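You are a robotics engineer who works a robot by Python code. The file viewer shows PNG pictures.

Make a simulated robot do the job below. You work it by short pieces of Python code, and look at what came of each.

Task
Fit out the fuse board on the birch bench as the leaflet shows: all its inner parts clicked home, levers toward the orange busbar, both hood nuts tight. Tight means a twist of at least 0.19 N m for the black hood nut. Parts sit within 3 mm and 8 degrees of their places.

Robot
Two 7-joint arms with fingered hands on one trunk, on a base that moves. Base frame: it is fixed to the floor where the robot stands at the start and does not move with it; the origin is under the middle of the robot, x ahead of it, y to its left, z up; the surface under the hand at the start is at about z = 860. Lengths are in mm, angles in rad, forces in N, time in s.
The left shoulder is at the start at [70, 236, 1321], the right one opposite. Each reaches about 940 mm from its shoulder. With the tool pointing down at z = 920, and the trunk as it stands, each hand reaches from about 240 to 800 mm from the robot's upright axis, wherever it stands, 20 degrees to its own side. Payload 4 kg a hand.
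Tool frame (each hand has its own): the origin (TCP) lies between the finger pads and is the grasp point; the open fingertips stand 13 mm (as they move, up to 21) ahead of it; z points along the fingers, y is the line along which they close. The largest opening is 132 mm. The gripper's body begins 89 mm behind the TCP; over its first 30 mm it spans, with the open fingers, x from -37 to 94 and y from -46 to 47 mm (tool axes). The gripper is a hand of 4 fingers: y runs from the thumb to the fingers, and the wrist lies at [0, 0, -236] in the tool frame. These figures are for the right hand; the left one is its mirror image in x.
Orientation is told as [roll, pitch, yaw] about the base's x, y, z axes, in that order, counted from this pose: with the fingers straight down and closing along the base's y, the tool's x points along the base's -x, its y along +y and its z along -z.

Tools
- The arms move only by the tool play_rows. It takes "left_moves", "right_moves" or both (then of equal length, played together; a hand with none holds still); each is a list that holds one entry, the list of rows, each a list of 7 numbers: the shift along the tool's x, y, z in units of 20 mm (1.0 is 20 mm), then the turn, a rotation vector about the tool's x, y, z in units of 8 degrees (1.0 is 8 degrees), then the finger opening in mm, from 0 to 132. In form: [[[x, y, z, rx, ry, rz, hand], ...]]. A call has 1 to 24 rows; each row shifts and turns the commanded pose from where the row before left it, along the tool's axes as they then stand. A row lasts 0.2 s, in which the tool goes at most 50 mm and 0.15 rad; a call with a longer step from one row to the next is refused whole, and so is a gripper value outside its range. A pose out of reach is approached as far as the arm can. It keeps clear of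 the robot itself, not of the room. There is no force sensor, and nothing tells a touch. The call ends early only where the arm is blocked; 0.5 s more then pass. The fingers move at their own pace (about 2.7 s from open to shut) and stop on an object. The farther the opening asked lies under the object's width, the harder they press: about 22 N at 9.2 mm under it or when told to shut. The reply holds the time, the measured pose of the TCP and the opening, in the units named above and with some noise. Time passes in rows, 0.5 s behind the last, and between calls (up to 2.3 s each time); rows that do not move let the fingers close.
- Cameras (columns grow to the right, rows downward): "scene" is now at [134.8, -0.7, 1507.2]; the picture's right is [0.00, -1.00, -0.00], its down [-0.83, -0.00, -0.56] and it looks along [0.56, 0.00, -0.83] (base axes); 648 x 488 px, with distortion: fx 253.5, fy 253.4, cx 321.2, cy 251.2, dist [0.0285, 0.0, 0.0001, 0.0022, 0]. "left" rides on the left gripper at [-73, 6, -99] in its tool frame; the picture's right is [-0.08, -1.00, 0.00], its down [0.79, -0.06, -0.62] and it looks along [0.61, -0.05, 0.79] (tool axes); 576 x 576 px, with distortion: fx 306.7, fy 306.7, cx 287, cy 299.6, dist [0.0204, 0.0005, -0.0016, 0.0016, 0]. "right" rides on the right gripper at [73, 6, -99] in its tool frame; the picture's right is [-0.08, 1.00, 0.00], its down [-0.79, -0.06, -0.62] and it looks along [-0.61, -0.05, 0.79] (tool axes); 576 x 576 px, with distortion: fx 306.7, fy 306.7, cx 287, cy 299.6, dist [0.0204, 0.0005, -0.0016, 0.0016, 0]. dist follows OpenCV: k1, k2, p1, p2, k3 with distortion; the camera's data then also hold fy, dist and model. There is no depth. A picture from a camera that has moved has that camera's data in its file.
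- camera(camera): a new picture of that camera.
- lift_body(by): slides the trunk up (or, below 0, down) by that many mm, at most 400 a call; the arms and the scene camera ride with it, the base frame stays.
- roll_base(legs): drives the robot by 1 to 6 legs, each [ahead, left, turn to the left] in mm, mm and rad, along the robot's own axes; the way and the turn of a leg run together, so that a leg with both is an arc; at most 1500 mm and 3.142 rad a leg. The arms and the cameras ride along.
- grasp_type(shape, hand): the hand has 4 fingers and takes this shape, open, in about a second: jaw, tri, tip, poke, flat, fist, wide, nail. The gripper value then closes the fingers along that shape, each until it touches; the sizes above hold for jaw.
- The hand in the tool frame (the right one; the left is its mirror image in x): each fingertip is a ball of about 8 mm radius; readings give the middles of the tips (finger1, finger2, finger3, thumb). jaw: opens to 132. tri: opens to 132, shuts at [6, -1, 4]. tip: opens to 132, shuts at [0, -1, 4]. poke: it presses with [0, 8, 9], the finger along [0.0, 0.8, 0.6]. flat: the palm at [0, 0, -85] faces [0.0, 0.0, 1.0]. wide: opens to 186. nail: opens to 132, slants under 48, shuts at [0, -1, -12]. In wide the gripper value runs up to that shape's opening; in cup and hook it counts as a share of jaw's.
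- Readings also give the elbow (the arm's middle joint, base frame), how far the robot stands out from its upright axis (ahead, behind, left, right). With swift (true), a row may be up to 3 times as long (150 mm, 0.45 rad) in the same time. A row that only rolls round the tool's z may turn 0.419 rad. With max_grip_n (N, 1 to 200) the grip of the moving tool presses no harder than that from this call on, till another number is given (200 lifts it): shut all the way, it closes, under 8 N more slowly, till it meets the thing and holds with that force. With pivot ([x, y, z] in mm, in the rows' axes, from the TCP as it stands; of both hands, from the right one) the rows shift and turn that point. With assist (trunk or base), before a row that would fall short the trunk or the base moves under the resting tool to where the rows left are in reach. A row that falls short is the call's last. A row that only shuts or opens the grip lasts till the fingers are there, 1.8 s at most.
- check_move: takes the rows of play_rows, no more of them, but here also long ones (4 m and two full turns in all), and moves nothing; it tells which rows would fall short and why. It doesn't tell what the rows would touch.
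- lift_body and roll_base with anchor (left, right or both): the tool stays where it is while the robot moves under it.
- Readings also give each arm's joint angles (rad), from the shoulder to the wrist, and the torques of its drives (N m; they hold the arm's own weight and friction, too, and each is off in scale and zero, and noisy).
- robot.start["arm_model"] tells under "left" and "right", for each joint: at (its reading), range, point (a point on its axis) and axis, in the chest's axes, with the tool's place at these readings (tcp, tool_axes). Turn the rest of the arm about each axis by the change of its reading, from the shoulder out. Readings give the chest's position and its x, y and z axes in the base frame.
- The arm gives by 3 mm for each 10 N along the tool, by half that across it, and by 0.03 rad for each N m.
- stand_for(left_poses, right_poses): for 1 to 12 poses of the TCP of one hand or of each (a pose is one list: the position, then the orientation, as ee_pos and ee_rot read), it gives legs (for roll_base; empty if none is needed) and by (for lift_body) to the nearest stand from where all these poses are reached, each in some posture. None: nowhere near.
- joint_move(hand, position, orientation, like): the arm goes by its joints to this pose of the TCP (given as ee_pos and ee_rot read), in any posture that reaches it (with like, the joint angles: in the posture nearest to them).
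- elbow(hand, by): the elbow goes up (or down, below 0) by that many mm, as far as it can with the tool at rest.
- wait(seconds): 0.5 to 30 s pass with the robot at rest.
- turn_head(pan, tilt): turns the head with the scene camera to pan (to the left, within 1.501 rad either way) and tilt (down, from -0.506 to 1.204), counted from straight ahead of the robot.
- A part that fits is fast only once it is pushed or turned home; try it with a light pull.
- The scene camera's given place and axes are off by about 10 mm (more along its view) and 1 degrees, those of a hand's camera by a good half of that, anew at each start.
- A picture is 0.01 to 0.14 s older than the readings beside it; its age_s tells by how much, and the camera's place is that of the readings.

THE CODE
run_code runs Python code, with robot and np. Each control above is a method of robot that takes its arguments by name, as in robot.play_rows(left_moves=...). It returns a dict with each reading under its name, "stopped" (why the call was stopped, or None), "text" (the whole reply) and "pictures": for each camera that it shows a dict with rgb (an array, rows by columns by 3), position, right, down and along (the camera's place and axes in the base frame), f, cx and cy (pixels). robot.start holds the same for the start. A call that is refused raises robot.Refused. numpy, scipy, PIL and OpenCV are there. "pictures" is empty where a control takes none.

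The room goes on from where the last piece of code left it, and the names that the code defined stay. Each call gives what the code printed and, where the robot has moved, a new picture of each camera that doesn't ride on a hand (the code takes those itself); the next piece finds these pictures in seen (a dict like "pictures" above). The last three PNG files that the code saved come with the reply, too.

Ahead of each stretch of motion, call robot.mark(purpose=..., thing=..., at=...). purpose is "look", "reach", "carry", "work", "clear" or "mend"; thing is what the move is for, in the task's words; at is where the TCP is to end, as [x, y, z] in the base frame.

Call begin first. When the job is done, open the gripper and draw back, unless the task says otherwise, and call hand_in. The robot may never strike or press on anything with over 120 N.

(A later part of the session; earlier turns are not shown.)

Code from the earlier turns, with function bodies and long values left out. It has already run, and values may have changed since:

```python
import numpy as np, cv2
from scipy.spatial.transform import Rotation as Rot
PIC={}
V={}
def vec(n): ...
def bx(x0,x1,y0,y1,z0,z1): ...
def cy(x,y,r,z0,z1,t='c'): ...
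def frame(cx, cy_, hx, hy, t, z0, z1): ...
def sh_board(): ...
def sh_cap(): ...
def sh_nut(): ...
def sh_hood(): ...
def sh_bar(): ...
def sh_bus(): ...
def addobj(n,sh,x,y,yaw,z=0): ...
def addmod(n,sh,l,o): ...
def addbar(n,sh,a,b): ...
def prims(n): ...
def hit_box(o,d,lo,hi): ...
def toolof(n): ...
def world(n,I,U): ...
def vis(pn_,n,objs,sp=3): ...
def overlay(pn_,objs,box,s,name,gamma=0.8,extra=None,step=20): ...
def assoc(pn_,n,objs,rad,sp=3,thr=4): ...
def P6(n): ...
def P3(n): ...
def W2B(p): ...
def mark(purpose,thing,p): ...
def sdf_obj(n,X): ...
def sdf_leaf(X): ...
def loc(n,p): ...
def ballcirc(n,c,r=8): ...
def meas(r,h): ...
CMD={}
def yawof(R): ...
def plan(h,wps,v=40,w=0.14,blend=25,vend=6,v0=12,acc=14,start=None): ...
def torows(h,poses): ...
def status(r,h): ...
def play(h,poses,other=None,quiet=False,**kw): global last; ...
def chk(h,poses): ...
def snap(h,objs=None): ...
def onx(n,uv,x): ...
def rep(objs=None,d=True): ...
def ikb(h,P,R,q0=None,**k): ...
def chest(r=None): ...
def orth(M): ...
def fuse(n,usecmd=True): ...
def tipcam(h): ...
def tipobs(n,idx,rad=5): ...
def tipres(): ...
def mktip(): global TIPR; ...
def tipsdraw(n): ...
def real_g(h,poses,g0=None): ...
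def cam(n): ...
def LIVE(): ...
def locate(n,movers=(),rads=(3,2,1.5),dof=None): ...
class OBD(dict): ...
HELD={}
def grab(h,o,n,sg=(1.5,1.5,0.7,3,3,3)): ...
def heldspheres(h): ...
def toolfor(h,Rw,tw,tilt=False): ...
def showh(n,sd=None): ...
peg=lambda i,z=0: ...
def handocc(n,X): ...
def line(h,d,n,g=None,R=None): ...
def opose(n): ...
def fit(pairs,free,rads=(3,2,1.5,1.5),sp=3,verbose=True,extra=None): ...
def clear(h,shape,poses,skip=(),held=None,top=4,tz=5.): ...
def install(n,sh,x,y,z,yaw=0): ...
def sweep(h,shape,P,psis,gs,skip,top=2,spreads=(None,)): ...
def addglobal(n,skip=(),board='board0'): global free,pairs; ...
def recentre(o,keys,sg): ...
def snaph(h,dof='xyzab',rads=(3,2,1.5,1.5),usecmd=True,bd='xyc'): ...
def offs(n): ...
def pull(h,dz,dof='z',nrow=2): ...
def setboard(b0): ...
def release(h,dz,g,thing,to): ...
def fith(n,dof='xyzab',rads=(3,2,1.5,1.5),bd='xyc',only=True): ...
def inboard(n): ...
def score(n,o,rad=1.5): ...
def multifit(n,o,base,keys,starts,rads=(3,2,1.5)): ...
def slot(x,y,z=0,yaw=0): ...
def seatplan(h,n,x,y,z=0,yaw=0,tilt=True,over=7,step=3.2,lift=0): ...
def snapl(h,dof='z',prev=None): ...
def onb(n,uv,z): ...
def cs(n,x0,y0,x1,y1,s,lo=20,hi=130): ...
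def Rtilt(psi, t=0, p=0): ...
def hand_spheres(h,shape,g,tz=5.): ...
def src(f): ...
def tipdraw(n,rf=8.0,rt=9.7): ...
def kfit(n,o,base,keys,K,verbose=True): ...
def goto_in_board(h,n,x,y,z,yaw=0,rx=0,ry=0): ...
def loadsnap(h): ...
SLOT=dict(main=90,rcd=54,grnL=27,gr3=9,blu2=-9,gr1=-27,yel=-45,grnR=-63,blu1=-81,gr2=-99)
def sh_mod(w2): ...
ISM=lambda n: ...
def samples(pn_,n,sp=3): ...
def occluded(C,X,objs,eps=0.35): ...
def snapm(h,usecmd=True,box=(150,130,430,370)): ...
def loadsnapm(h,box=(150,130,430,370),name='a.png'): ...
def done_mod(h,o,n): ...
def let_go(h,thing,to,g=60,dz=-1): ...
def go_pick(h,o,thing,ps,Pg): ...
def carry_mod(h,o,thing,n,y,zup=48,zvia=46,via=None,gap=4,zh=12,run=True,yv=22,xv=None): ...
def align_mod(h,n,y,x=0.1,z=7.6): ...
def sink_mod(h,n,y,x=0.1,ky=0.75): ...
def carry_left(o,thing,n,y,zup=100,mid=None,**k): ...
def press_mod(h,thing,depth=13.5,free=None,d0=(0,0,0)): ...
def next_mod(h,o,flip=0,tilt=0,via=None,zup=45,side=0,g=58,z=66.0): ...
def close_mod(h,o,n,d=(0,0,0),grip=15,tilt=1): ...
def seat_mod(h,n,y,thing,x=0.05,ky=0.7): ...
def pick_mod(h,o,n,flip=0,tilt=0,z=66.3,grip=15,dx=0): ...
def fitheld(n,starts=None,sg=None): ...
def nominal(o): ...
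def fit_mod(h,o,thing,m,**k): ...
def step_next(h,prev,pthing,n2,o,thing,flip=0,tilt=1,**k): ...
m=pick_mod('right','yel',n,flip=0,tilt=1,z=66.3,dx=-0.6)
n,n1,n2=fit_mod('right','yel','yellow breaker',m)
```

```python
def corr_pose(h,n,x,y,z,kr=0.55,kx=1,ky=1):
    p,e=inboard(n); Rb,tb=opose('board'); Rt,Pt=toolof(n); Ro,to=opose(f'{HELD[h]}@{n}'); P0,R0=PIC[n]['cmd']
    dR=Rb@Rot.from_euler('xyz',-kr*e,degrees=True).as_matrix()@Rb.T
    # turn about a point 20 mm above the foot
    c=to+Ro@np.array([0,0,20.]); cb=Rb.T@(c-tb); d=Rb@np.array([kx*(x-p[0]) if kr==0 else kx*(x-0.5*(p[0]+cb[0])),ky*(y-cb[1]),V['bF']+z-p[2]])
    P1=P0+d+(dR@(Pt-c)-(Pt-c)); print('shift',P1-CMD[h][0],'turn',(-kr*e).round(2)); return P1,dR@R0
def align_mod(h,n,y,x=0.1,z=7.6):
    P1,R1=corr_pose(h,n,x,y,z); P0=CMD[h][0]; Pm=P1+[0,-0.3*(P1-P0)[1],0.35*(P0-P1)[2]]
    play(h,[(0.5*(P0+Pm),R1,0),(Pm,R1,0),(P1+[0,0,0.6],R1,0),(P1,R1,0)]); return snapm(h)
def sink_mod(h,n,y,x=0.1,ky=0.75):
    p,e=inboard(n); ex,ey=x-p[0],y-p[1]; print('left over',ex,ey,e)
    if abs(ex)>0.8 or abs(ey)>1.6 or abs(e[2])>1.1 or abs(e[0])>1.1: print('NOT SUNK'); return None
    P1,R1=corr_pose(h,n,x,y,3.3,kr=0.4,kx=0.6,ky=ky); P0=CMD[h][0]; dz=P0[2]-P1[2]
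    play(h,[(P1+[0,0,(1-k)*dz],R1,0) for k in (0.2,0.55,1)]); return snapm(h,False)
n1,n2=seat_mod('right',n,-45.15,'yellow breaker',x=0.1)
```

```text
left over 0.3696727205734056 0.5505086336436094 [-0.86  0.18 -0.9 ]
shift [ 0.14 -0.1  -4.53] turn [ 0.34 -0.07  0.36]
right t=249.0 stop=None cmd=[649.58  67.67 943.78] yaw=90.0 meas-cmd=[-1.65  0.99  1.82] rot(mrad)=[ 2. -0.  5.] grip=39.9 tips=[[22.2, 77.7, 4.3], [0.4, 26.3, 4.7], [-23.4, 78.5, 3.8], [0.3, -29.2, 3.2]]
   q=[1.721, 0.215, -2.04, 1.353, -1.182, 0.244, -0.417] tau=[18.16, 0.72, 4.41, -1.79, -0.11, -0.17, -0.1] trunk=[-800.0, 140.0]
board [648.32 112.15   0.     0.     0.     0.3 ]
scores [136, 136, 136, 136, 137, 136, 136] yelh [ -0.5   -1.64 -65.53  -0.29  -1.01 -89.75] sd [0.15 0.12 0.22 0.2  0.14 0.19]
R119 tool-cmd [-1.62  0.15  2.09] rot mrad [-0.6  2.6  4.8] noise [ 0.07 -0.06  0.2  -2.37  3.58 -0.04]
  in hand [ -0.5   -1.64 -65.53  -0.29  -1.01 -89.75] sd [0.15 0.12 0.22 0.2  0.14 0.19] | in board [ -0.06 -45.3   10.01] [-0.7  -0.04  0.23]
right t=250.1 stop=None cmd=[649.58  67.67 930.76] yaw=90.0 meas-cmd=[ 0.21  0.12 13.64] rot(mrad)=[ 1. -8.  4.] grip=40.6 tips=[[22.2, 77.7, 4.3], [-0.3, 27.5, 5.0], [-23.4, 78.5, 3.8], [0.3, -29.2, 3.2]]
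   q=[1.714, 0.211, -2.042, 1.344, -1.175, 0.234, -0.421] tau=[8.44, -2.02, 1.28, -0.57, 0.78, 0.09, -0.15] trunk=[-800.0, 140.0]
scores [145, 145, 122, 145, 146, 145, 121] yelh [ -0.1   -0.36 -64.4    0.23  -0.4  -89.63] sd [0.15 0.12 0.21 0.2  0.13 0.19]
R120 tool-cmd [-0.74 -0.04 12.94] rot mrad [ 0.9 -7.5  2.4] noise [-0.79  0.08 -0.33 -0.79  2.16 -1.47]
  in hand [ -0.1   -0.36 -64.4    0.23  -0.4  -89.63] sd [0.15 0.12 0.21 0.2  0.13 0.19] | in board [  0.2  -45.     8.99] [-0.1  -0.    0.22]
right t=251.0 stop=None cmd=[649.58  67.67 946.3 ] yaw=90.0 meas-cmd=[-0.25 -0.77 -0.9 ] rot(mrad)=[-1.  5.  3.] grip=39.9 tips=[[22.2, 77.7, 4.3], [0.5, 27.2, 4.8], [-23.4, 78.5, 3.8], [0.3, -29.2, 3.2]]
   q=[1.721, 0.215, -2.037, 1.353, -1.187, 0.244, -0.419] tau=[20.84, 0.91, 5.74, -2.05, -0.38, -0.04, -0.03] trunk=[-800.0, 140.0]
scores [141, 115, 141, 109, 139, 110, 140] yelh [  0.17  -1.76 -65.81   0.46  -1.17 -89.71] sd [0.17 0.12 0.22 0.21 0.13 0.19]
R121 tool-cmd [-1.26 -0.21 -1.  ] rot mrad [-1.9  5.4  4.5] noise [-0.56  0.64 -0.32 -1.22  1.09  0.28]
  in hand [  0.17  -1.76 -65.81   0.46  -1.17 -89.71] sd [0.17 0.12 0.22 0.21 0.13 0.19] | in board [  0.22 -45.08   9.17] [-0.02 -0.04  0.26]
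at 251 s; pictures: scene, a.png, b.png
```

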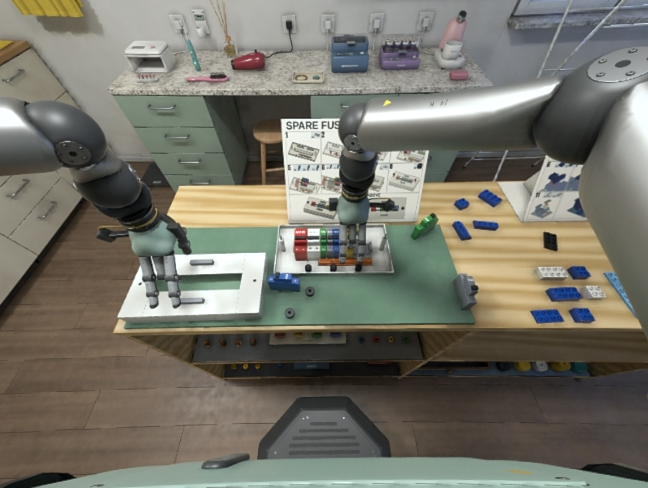

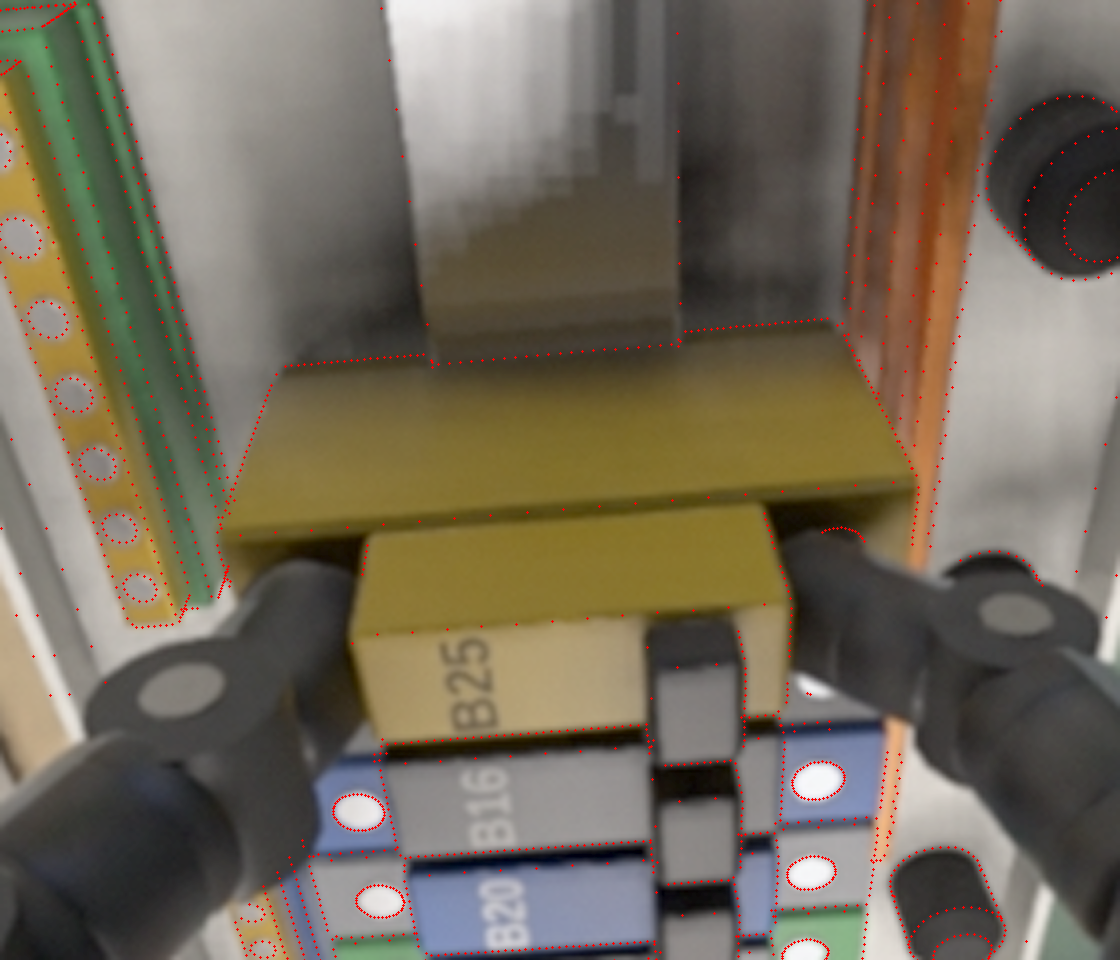

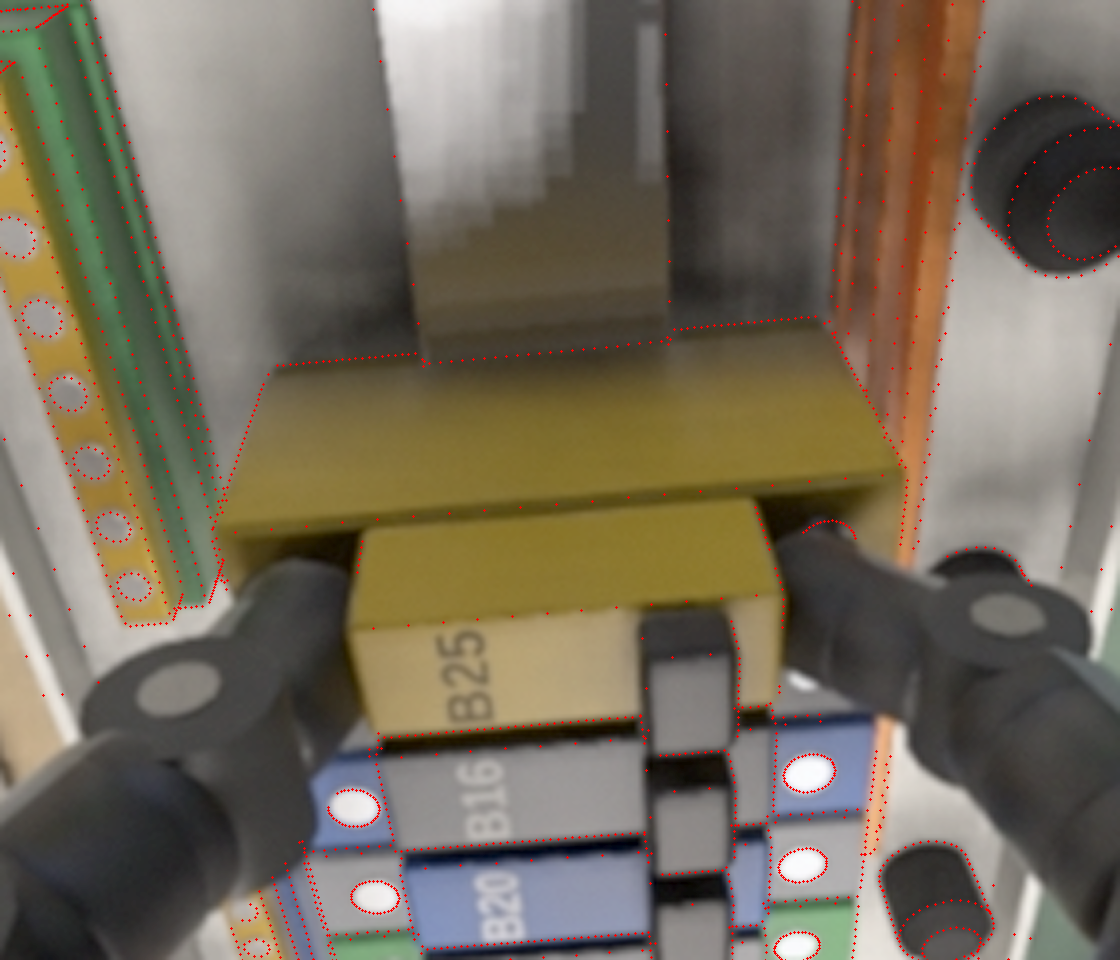

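```python
n=step_next('right','yel','yellow breaker',n2,'grnR','green breaker')
```

```text
yelI [  0.22 -45.08   9.17  -0.02  -0.04   0.26]
opened 56.9 [[23.3, 99.2, -9.3], [-0.2, 36.5, 4.9], [-22.5, 101.8, -11.8], [0.0, -38.7, 4.0]]
21
[('yelI', (14.1, 'midtip')), ('grnR', (15.2, 'midtip')), ('gr1I', (20.9, 'midtip')), ('blu2I', (34.8, 'midtip'))]
[('yelI', (14.1, 'midtip')), ('grnR', (15.2, 'midtip')), ('gr1I', (20.9, 'midtip')), ('blu2I', (34.8, 'midtip'))]
every row is in reach
right fingertips at the last pose, as now bent (base frame): [[677.0, -470.0, 
right t=257.4 stop=None cmd=[ 715.72 -169.04  961.41] yaw=-147.3 meas-cmd=[-0.17 -1.06  1.79] rot(mrad)=[ 1. -1.  0.] grip=56.9 tips=[[22.9, 99.7, -8.7], [-0.2, 36.5, 4.9], [-22.5, 101.8, -11.8], [0.0, -38.7, 4.0]]
   q=[1.861, 0.478, -2.391, 1.196, -1.005, 0.459, -2.955] tau=[19.29, -1.43, 3.56, -3.79, 0.02, -0.32, -0.03] trunk=[-800.0, 140.0]
R122 tool [ 716.6  -169.89  963.35] tool-cmd [ 0.88 -0.85  1.94] rot mrad [2.7 0.3 1.7] noise [ 0.89 -0.78  0.82  1.33 -0.97  1.33]
   grnR [ 714.66 -168.91    0.      0.      0.    123.08] sd [0.13 0.13 0.16]
at 257 s; pictures: scene, a.png
```

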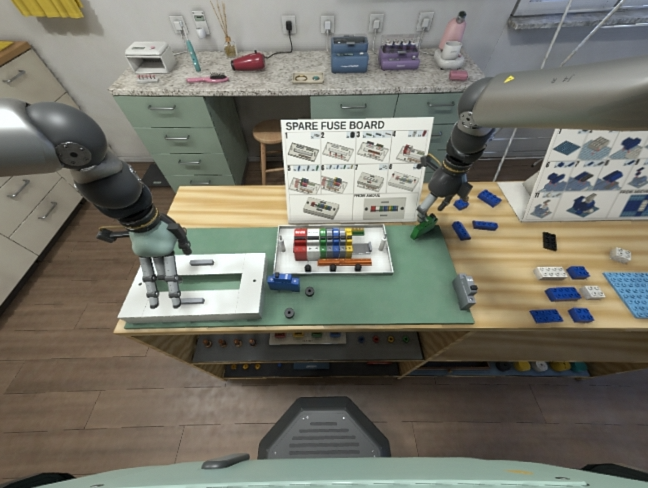

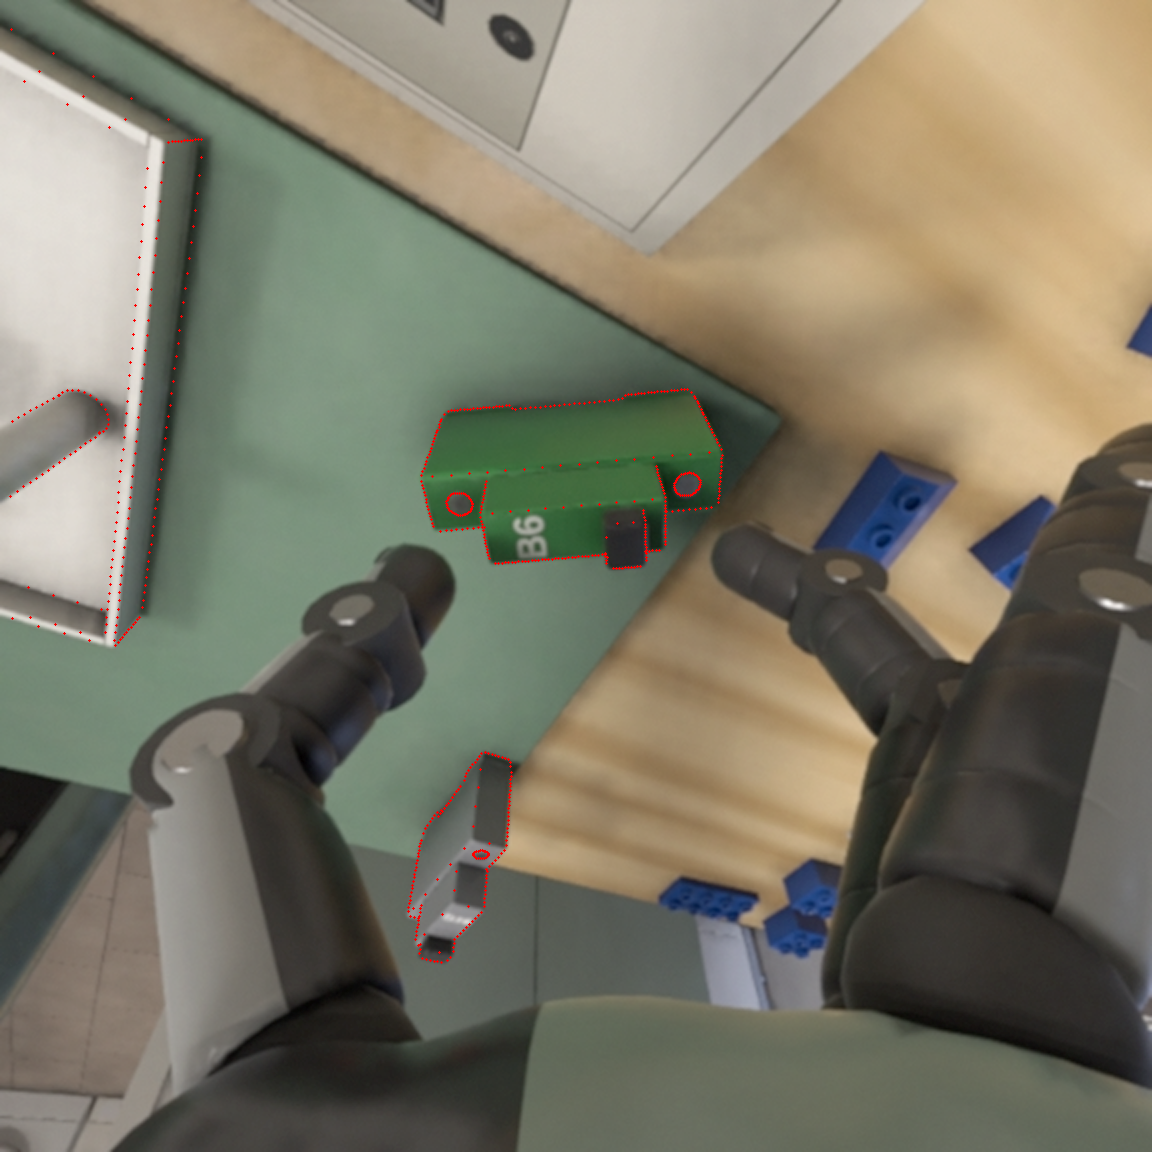

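```python
dP,dR=offs(n); Pg=loc('grnR',[-0.6,0,66.3]); Rg=Rtilt(90+vec('grnR')[5],1)
c_=chk('right',plan('right',[(Pg-dP,dR.T@Rg,58,10)])); print(c_[:200])
if c_.startswith('every'): m=pick_mod('right','grnR',n,flip=0,tilt=1,z=66.3,dx=-0.6)
```

```text
every row is in reach
right fingertips at the last pose, as now bent (base frame): [[676.0, -468.0, 947.0], [637.0, -413.0, 931.0], [632.0, -483.0, 950.0], [617.0, -342.0, 931.0]]
[('grnR', (4.0, 'thumbtip')), ('mat', (52.6, 'thumbtip')), ('leaflet', (56.1, 'cam'))]
right t=258.5 stop=None cmd=[ 714.11 -168.56  934.67] yaw=-147.0 meas-cmd=[-1.22 -0.09  1.43] rot(mrad)=[3. 3. 3.] grip=56.9 tips=[[22.9, 99.7, -8.7], [-0.2, 36.5, 4.9], [-22.5, 101.8, -11.8], [0.0, -38.7, 4.0]]
   q=[1.808, 0.469, -2.393, 1.178, -0.969, 0.436, -2.951] tau=[19.29, -0.72, 3.71, -3.69, 0.01, -0.35, -0.04] trunk=[-800.0, 140.0]
R123 tool [ 715.   -168.13  936.27] tool-cmd [0.9  0.43 1.6 ] rot mrad [4.8 2.1 4.6] noise [ 0.86 -0.02  0.55  2.01 -0.98  0.78]
   grnR [ 714.54 -168.89    0.      0.      0.    123.33] sd [0.13 0.13 0.15]
tool in module [ 0.38 -0.8  65.96]
grnRh [  0.78  -0.59 -65.96  -0.02  -0.84 -89.91]
right t=260.0 stop=None cmd=[ 714.11 -168.56  934.67] yaw=-147.0 meas-cmd=[-1.22 -0.09  1.33] rot(mrad)=[3. 3. 3.] grip=40.1 tips=[[23.3, 93.2, -4.1], [-0.5, 26.6, 5.4], [-23.3, 94.1, -5.0], [-0.2, -29.6, 2.5]]
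   q=[1.808, 0.469, -2.393, 1.178, -0.969, 0.436, -2.951] tau=[19.45, -1.16, 3.62, -3.65, -0.04, -0.36, -0.06] trunk=[-800.0, 140.0]
scores [146, 143, 146, 146, 78, 146, 146] grnRh [  1.01  -1.4  -65.47   0.37  -0.64 -90.17] sd [0.12 0.12 0.19 0.16 0.15 0.17]
R124 tool-cmd [0.87 0.49 1.35] rot mrad [4.9 2.3 4.8] noise [ 0.88  0.1   0.35  1.81 -0.57  1.04]
  in hand [  1.01  -1.4  -65.47   0.37  -0.64 -90.17] sd [0.12 0.12 0.19 0.16 0.15 0.17] | in board [  64.06 -280.76    0.23] [  0.4    0.2  122.78]
at 260 s; pictures: scene, a.png
```

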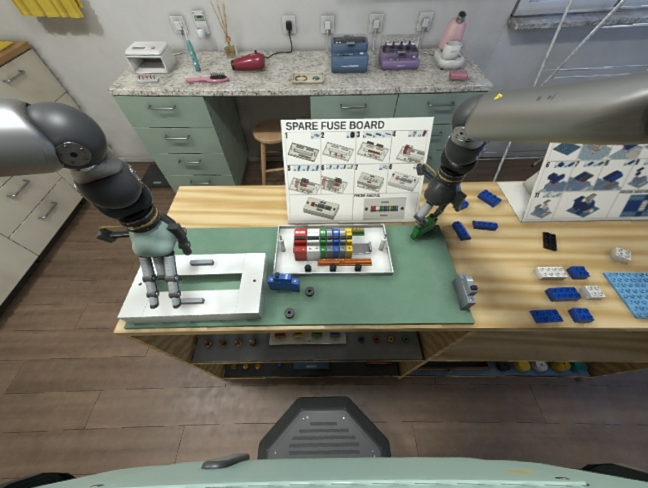

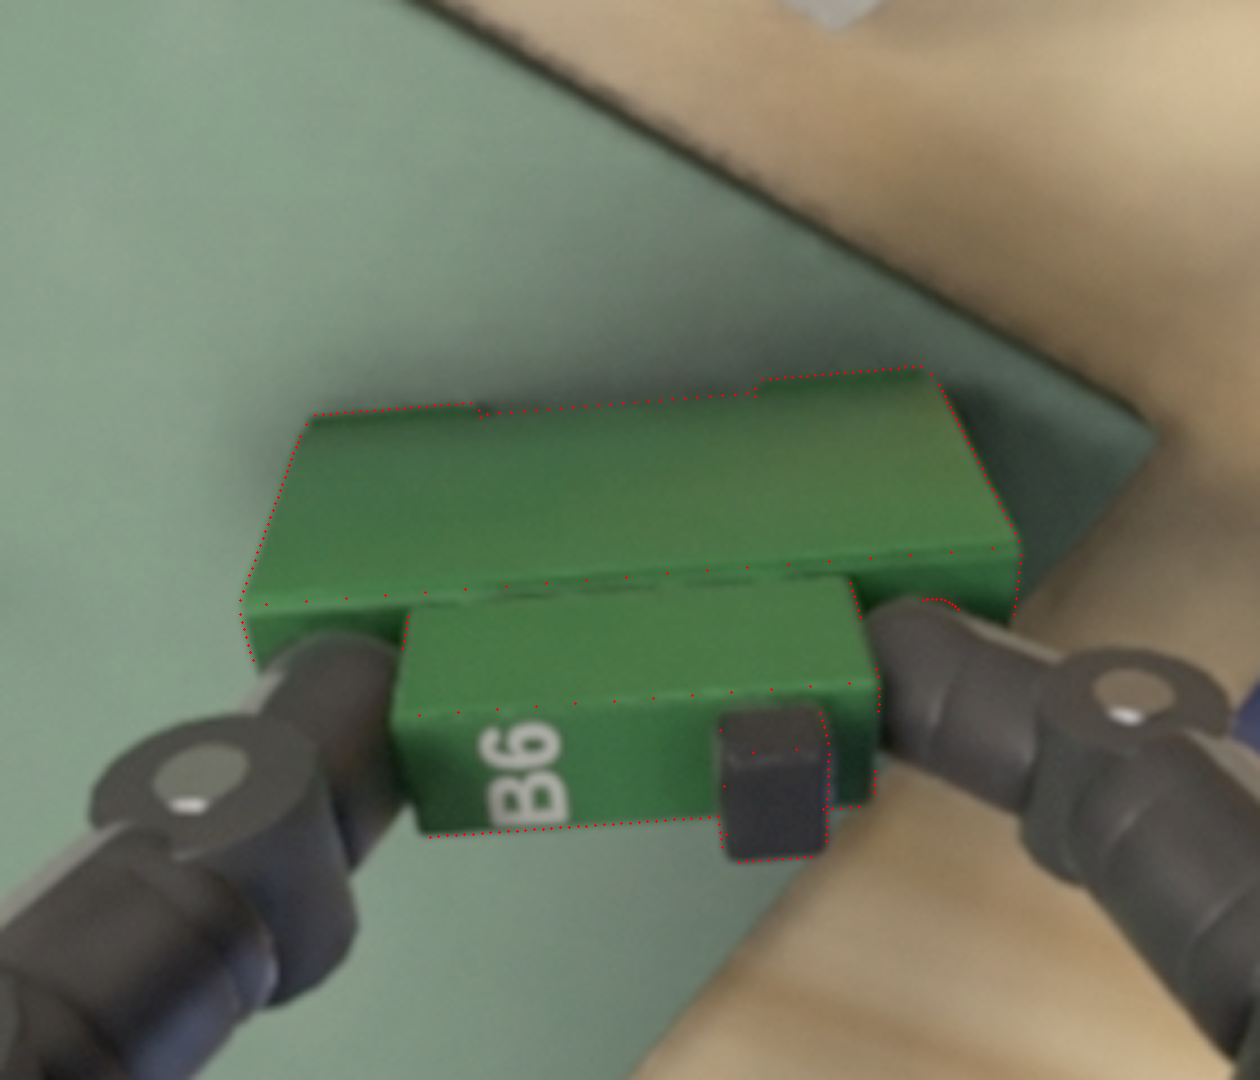

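```python
def over_via(h,o,z=1028,dy=-8):
    Rw,tw=slot(0,SLOT[o]-4,12); Pt,Rt=toolfor(h,Rw,tw,True); return [(np.array([Pt[0]+1,Pt[1]+dy,z]),Rt,0,40)]
n,n1,n2=fit_mod('right','grnR','green breaker',m,zup=85,via=over_via('right','grnR'),yv=7,xv=0,zvia=45)
```

```text
24
[('leaflet', (38.0, 'held')), ('board', (52.8, 'held')), ('gbarI', (105.4, 'held')), ('busI', (128.3, 'held')), ('yelI', (134.3, 'held'))]
[('busI', (3.8, 'held')), ('yelI', (4.5, 'held')), ('board', (5.8, 'held')), ('gbarI', (15.4, 'held')), ('capP2', (19.7, 'held'))]
[('yelI', (15.1, 'held')), ('board', (16.9, 'held')), ('gr1I', (33.0, 'held')), ('blu2I', (50.9, 'held'))]
every row is in reach
right fingertips at the last pose, as now bent (base frame): [[534.0, -149.0, 959.0], [604.0, -147
right t=265.2 stop=None cmd=[648.81  45.15 952.58] yaw=90.5 meas-cmd=[-2.56  0.91  0.82] rot(mrad)=[2. 1. 8.] grip=39.6 tips=[[22.7, 78.1, 3.9], [-0.5, 26.6, 5.4], [-22.8, 78.0, 3.6], [-0.2, -29.6, 2.5]]
   q=[1.737, 0.281, -2.026, 1.407, -1.197, 0.227, -0.445] tau=[18.59, 0.58, 5.22, -1.82, -0.05, -0.2, -0.07] trunk=[-800.0, 140.0]
board [648.82 112.02   0.     0.     0.     0.38]
scores [151, 151, 151, 151, 151, 151, 152] grnRh [  1.14  -1.84 -65.65   0.11  -1.09 -90.51] sd [0.1  0.11 0.2  0.14 0.13 0.16]
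R125 tool-cmd [-1.59  0.06  1.11] rot mrad [1.2 2.5 6.9] noise [-0.05  0.01  0.15 -1.18  2.29  0.02]
  in hand [  1.14  -1.84 -65.65   0.11  -1.09 -90.51] sd [0.1  0.11 0.2  0.14 0.13 0.16] | in board [ -1.1  -65.98  17.71] [-0.19 -0.31 -0.03]
shift [ 1.38  2.64 -3.63] turn [0.11 0.17 0.02]
right t=267.1 stop=None cmd=[650.19  47.79 948.95] yaw=90.5 meas-cmd=[-1.49 -0.84  1.65] rot(mrad)=[ 3. -4.  7.] grip=39.6 tips=[[22.7, 78.1, 3.9], [-0.5, 26.6, 5.4], [-22.8, 78.0, 3.6], [-0.2, -29.6, 2.5]]
   q=[1.73, 0.274, -2.028, 1.395, -1.194, 0.227, -0.449] tau=[18.68, 0.55, 5.1, -2.35, -0.01, -0.02, -0.14] trunk=[-800.0, 140.0]
board [648.98 112.12   0.     0.     0.     0.38]
scores [166, 166, 166, 166, 166, 166, 166] grnRh [  1.1   -1.73 -65.51   0.16  -0.99 -90.56] sd [0.1  0.11 0.2  0.13 0.12 0.16]
R126 tool-cmd [-1.45 -0.72  2.04] rot mrad [ 0.3 -1.6  6.9] noise [-0.02 -0.01  0.92 -2.19  2.64  0.01]
  in hand [  1.1   -1.73 -65.51   0.16  -0.99 -90.56] sd [0.1  0.11 0.2  0.13 0.12 0.16] | in board [  0.23 -64.21  15.15] [-0.09 -0.28 -0.06]
left over -0.12576020841561253 1.0619019537124288 [-0.09 -0.28 -0.06]
shift [ 0.04  0.69 -5.37] turn [0.04 0.11 0.03]
right t=268.0 stop=None cmd=[650.23  48.49 943.58] yaw=90.5 meas-cmd=[-1.21  1.09  1.62] rot(mrad)=[ 2. -6.  7.] grip=39.6 tips=[[22.7, 78.1, 3.9], [-0.5, 26.6, 5.4], [-22.8, 78.0, 3.6], [-0.2, -29.6, 2.5]]
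   q=[1.721, 0.269, -2.03, 1.389, -1.187, 0.222, -0.449] tau=[18.54, 0.52, 4.97, -2.52, -0.06, -0.2, -0.14] trunk=[-800.0, 140.0]
board [648.68 112.45   0.     0.     0.     0.43]
scores [161, 161, 161, 161, 161, 161, 161] grnRh [  1.26  -1.82 -65.66   0.16  -1.09 -90.43] sd [0.1  0.11 0.2  0.14 0.13 0.16]
R127 tool-cmd [-1.99  0.14  2.45] rot mrad [-0.2 -3.4  7.1] noise [ 0.03 -0.03  0.65 -2.37  2.84 -0.02]
  in hand [  1.26  -1.82 -65.66   0.16  -1.09 -90.43] sd [0.1  0.11 0.2  0.14 0.13 0.16] | in board [  0.06 -62.82  10.03] [-0.09 -0.37  0.07]
right t=269.2 stop=None cmd=[650.23  48.49 930.55] yaw=90.5 meas-cmd=[-0.72 -0.12 12.45] rot(mrad)=[  1. -12.   2.] grip=41.0 tips=[[22.7, 78.1, 3.9], [0.1, 28.2, 5.9], [-22.8, 78.0, 3.6], [-0.1, -28.4, 3.1]]
   q=[1.71, 0.264, -2.033, 1.368, -1.182, 0.22, -0.456] tau=[8.72, -0.87, 1.38, -0.41, 0.97, -0.3, -0.03] trunk=[-800.0, 140.0]
scores [151, 151, 134, 128, 113, 137, 113] grnRh [  1.23  -0.12 -64.4    0.26  -0.4  -90.31] sd [0.12 0.11 0.2  0.16 0.12 0.16]
R128 tool-cmd [-0.54  0.05 13.12] rot mrad [ 1.  -8.7  3.7] noise [ 0.39  0.56  0.15 -1.79  3.46  1.65]
  in hand [  1.23  -0.12 -64.4    0.26  -0.4  -90.31] sd [0.12 0.11 0.2  0.16 0.12 0.16] | in board [  0.17 -62.89   8.95] [ 0.09  0.02 -0.02]
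right t=270.1 stop=None cmd=[650.23  48.49 946.26] yaw=90.5 meas-cmd=[-1.84 -0.9  -0.86] rot(mrad)=[-1.  2.  4.] grip=39.6 tips=[[22.7, 78.1, 3.9], [-0.5, 26.3, 5.1], [-22.8, 78.0, 3.6], [0.7, -29.4, 2.3]]
   q=[1.717, 0.267, -2.028, 1.381, -1.194, 0.229, -0.454] tau=[21.05, 0.89, 6.15, -1.99, -0.32, -0.1, -0.01] trunk=[-800.0, 140.0]
scores [149, 89, 149, 116, 148, 98, 149] grnRh [  1.46  -1.81 -65.85   0.44  -1.17 -90.3 ] sd [0.12 0.11 0.2  0.15 0.13 0.16]
R129 tool-cmd [-1.34 -0.1  -1.03] rot mrad [-0.4  4.4  5.4] noise [ 0.75  0.97  0.16 -1.21  2.86  2.13]
  in hand [  1.46  -1.81 -65.85   0.44  -1.17 -90.3 ] sd [0.12 0.11 0.2  0.15 0.13 0.16] | in board [  0.18 -62.88   9.04] [ 0.19 -0.    0.1 ]
at 270 s; pictures: scene, a.png, b.png
```

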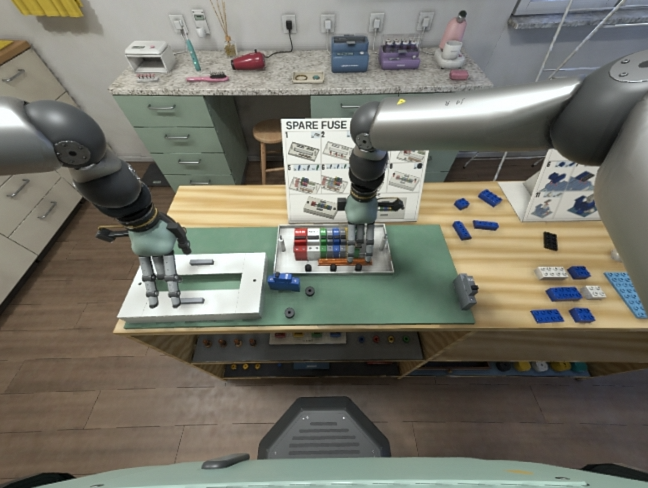

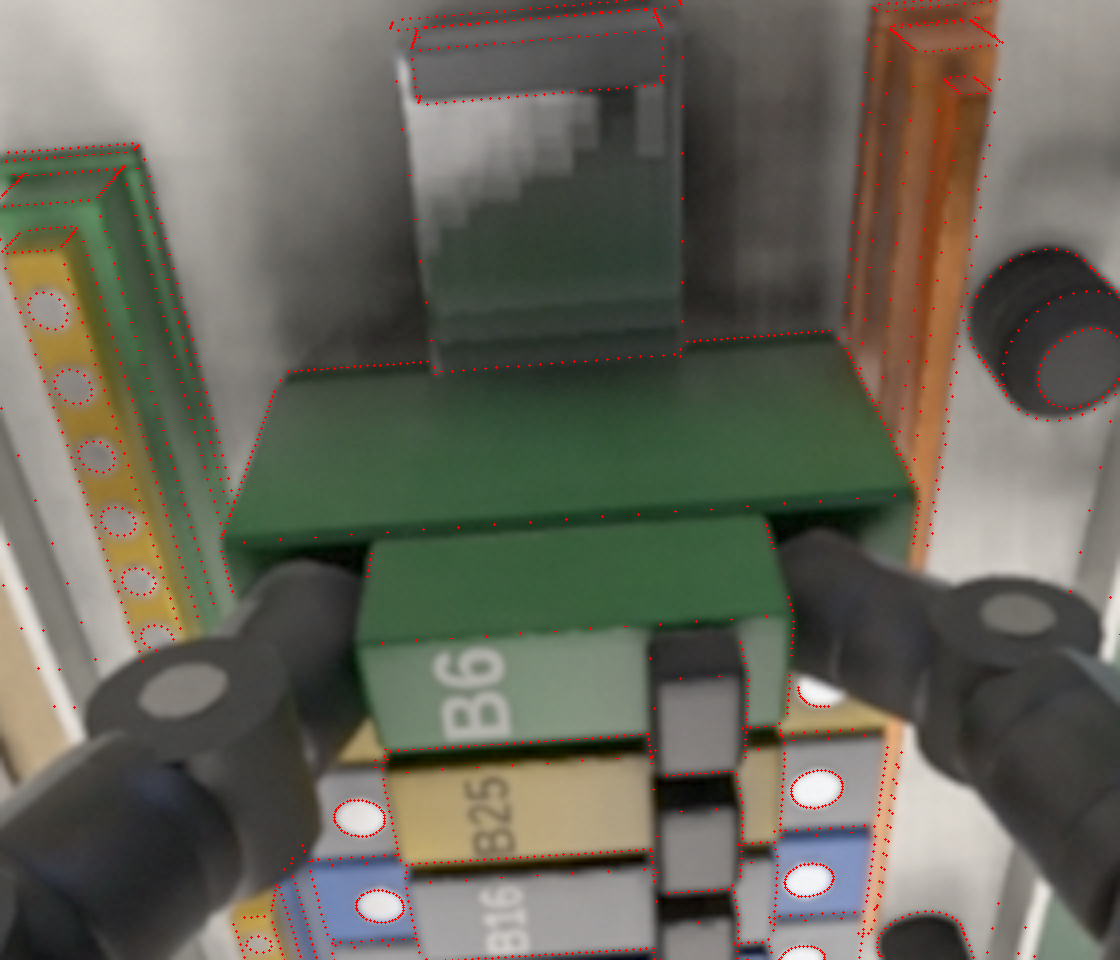

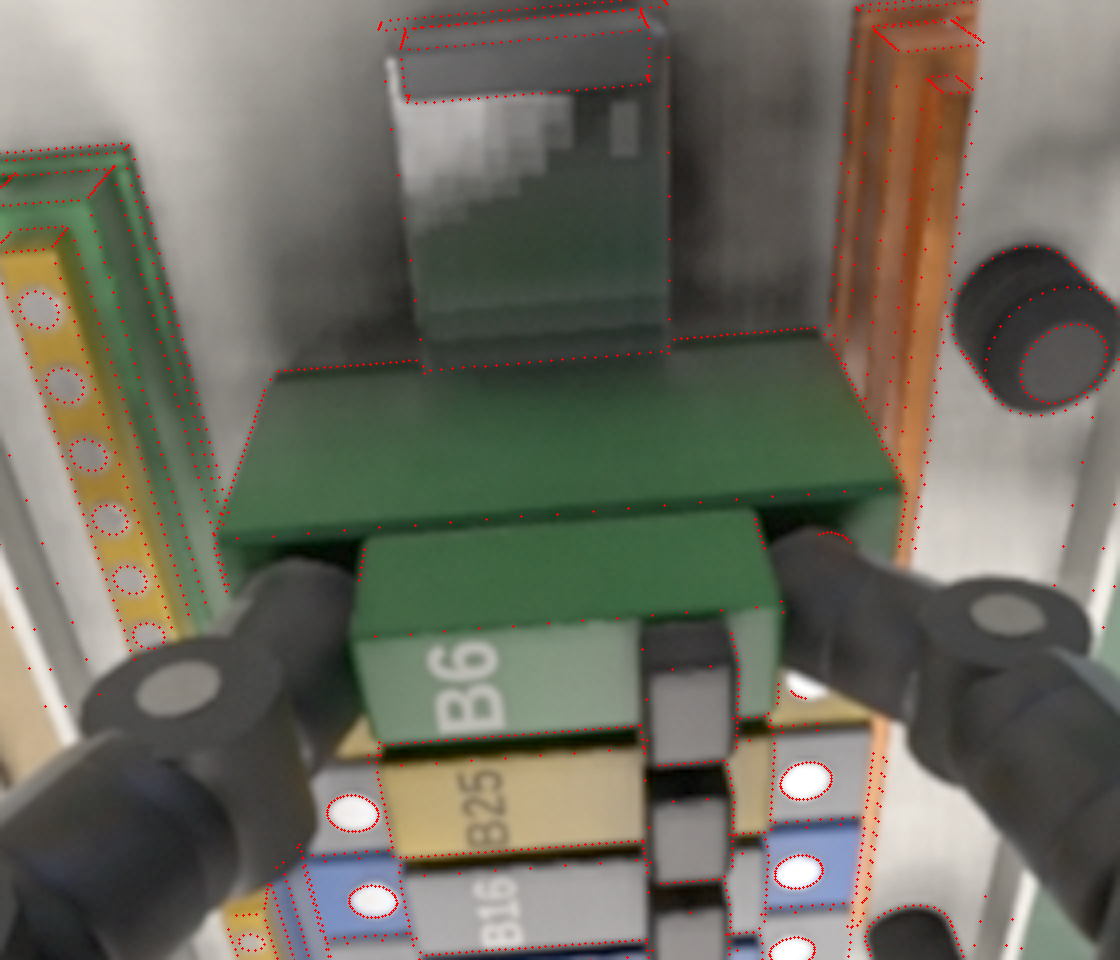

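```python
n=step_next('right','grnR','green breaker',n2,'blu1','blue breaker')
```

```text
grnRI [  0.18 -62.88   9.04   0.19  -0.     0.1 ]
opened 57.4 [[22.8, 98.3, -8.7], [-0.2, 35.4, 4.8], [-23.1, 99.5, -10.6], [-0.2, -38.5, 2.9]]
17
[('blu1', (15.2, 'midtip')), ('grnRI', (16.4, 'thumbtip')), ('yelI', (16.9, 'thumbtip')), ('blu2I', (21.0, 'thumbtip'))]
[('blu1', (15.2, 'midtip')), ('grnRI', (16.4, 'thumbtip')), ('yelI', (16.9, 'thumbtip')), ('blu2I', (21.0, 'thumbtip'))]
every row is in reach
right fingertips at the last pose, as now bent (base frame): [[590.0, 171.0, 9
right t=275.6 stop=None cmd=[526.5  242.94 961.41] yaw=-5.0 meas-cmd=[-2.17 -0.97  1.49] rot(mrad)=[-2.  1.  0.] grip=57.3 tips=[[23.3, 101.4, -11.6], [0.3, 36.9, 5.1], [-23.1, 99.5, -10.6], [-0.2, -38.5, 2.9]]
   q=[1.737, -0.091, -1.913, 1.524, -1.204, 0.176, 1.716] tau=[16.03, 2.27, 5.39, -1.52, 0.08, -0.26, -0.05] trunk=[-800.0, 140.0]
R130 tool [523.62 243.34 962.84] tool-cmd [-2.87  0.4   1.43] rot mrad [-2.2  1.9  0.1] noise [-1.24  1.19  0.23 -0.58  0.58 -0.79]
   blu1 [525.87 242.68   0.     0.     0.   -94.69] sd [0.08 0.08 0.17]
at 276 s; pictures: scene, a.png
```

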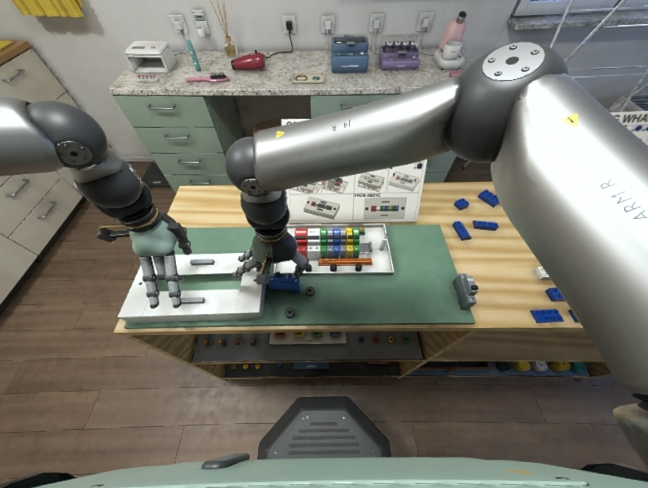

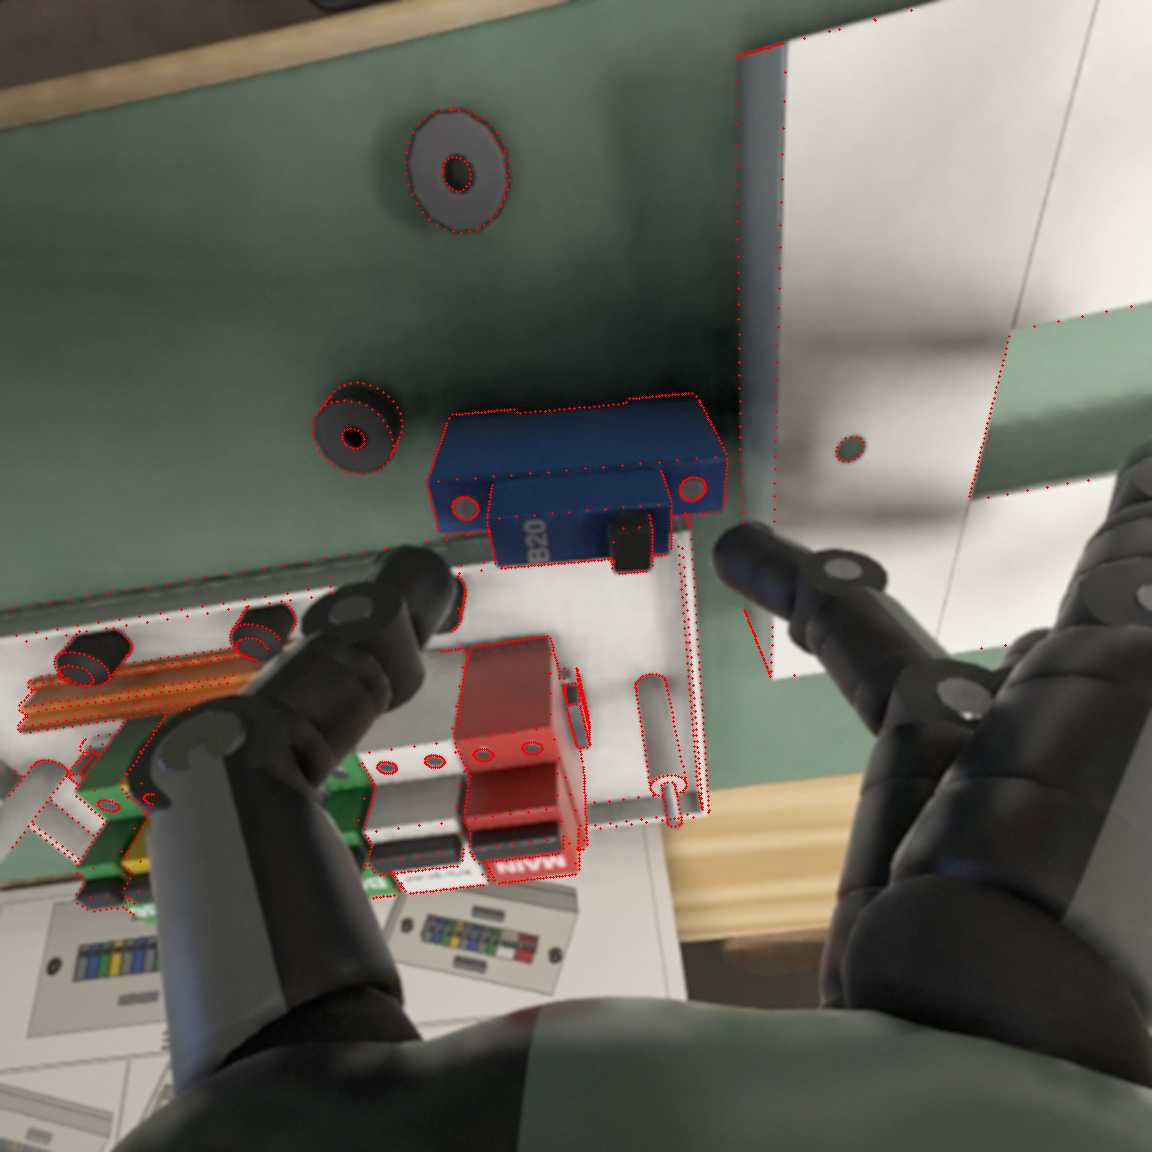

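```python
m=pick_mod('right','blu1',n,flip=0,tilt=1,z=66.3,dx=-0.6)
```

```text
[('blu1', (4.0, 'thumbtip')), ('hood', (19.4, 'midtip')), ('nutA', (41.4, 'thumbtip'))]
right t=276.7 stop=None cmd=[528.8  242.89 935.19] yaw=-4.7 meas-cmd=[-2.91 -0.84  2.51] rot(mrad)=[-1. -0. -0.] grip=57.3 tips=[[23.3, 101.4, -11.6], [0.3, 36.9, 5.1], [-23.1, 99.5, -10.6], [-0.2, -38.5, 2.9]]
   q=[1.689, -0.098, -1.944, 1.496, -1.173, 0.14, 1.691] tau=[15.84, 1.42, 5.07, -1.26, 0.03, -0.29, -0.02] trunk=[-800.0, 140.0]
R131 tool [526.   242.42 937.17] tool-cmd [-2.8  -0.46  1.98] rot mrad [0.3 0.5 1.3] noise [-1.17  0.24  0.3   0.61  0.31  0.22]
   blu1 [525.7  242.65   0.     0.     0.   -95.04] sd [0.08 0.06 0.14]
tool in module [ 0.2   0.32 66.85]
blu1h [ -0.39  -1.14 -66.84  -0.06  -1.15 -90.41]
right t=278.2 stop=None cmd=[528.8  242.89 935.19] yaw=-4.7 meas-cmd=[-2.85 -1.03  2.11] rot(mrad)=[ 1. -0. -0.] grip=41.1 tips=[[22.6, 94.4, -5.9], [-0.2, 26.5, 4.5], [-23.3, 91.4, -3.9], [0.0, -29.2, 3.0]]
   q=[1.689, -0.096, -1.944, 1.496, -1.173, 0.14, 1.691] tau=[16.07, 1.27, 5.46, -1.32, 0.04, -0.21, -0.05] trunk=[-800.0, 140.0]
scores [151, 151, 151, 151, 79, 151, 151] blu1h [  0.44  -1.76 -66.24   0.8   -0.79 -90.21] sd [0.13 0.14 0.2  0.17 0.16 0.19]
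R132 tool-cmd [-2.7  -0.58  1.47] rot mrad [ 0.5 -1.2  0.9] noise [-1.27  0.35 -0.02 -0.21 -1.06  0.04]
  in hand [  0.44  -1.76 -66.24   0.8   -0.79 -90.21] sd [0.13 0.14 0.2  0.17 0.16 0.19] | in board [-121.03  130.3     0.09] [  0.96   0.38 -95.29]
at 278 s; pictures: scene, a.png
```

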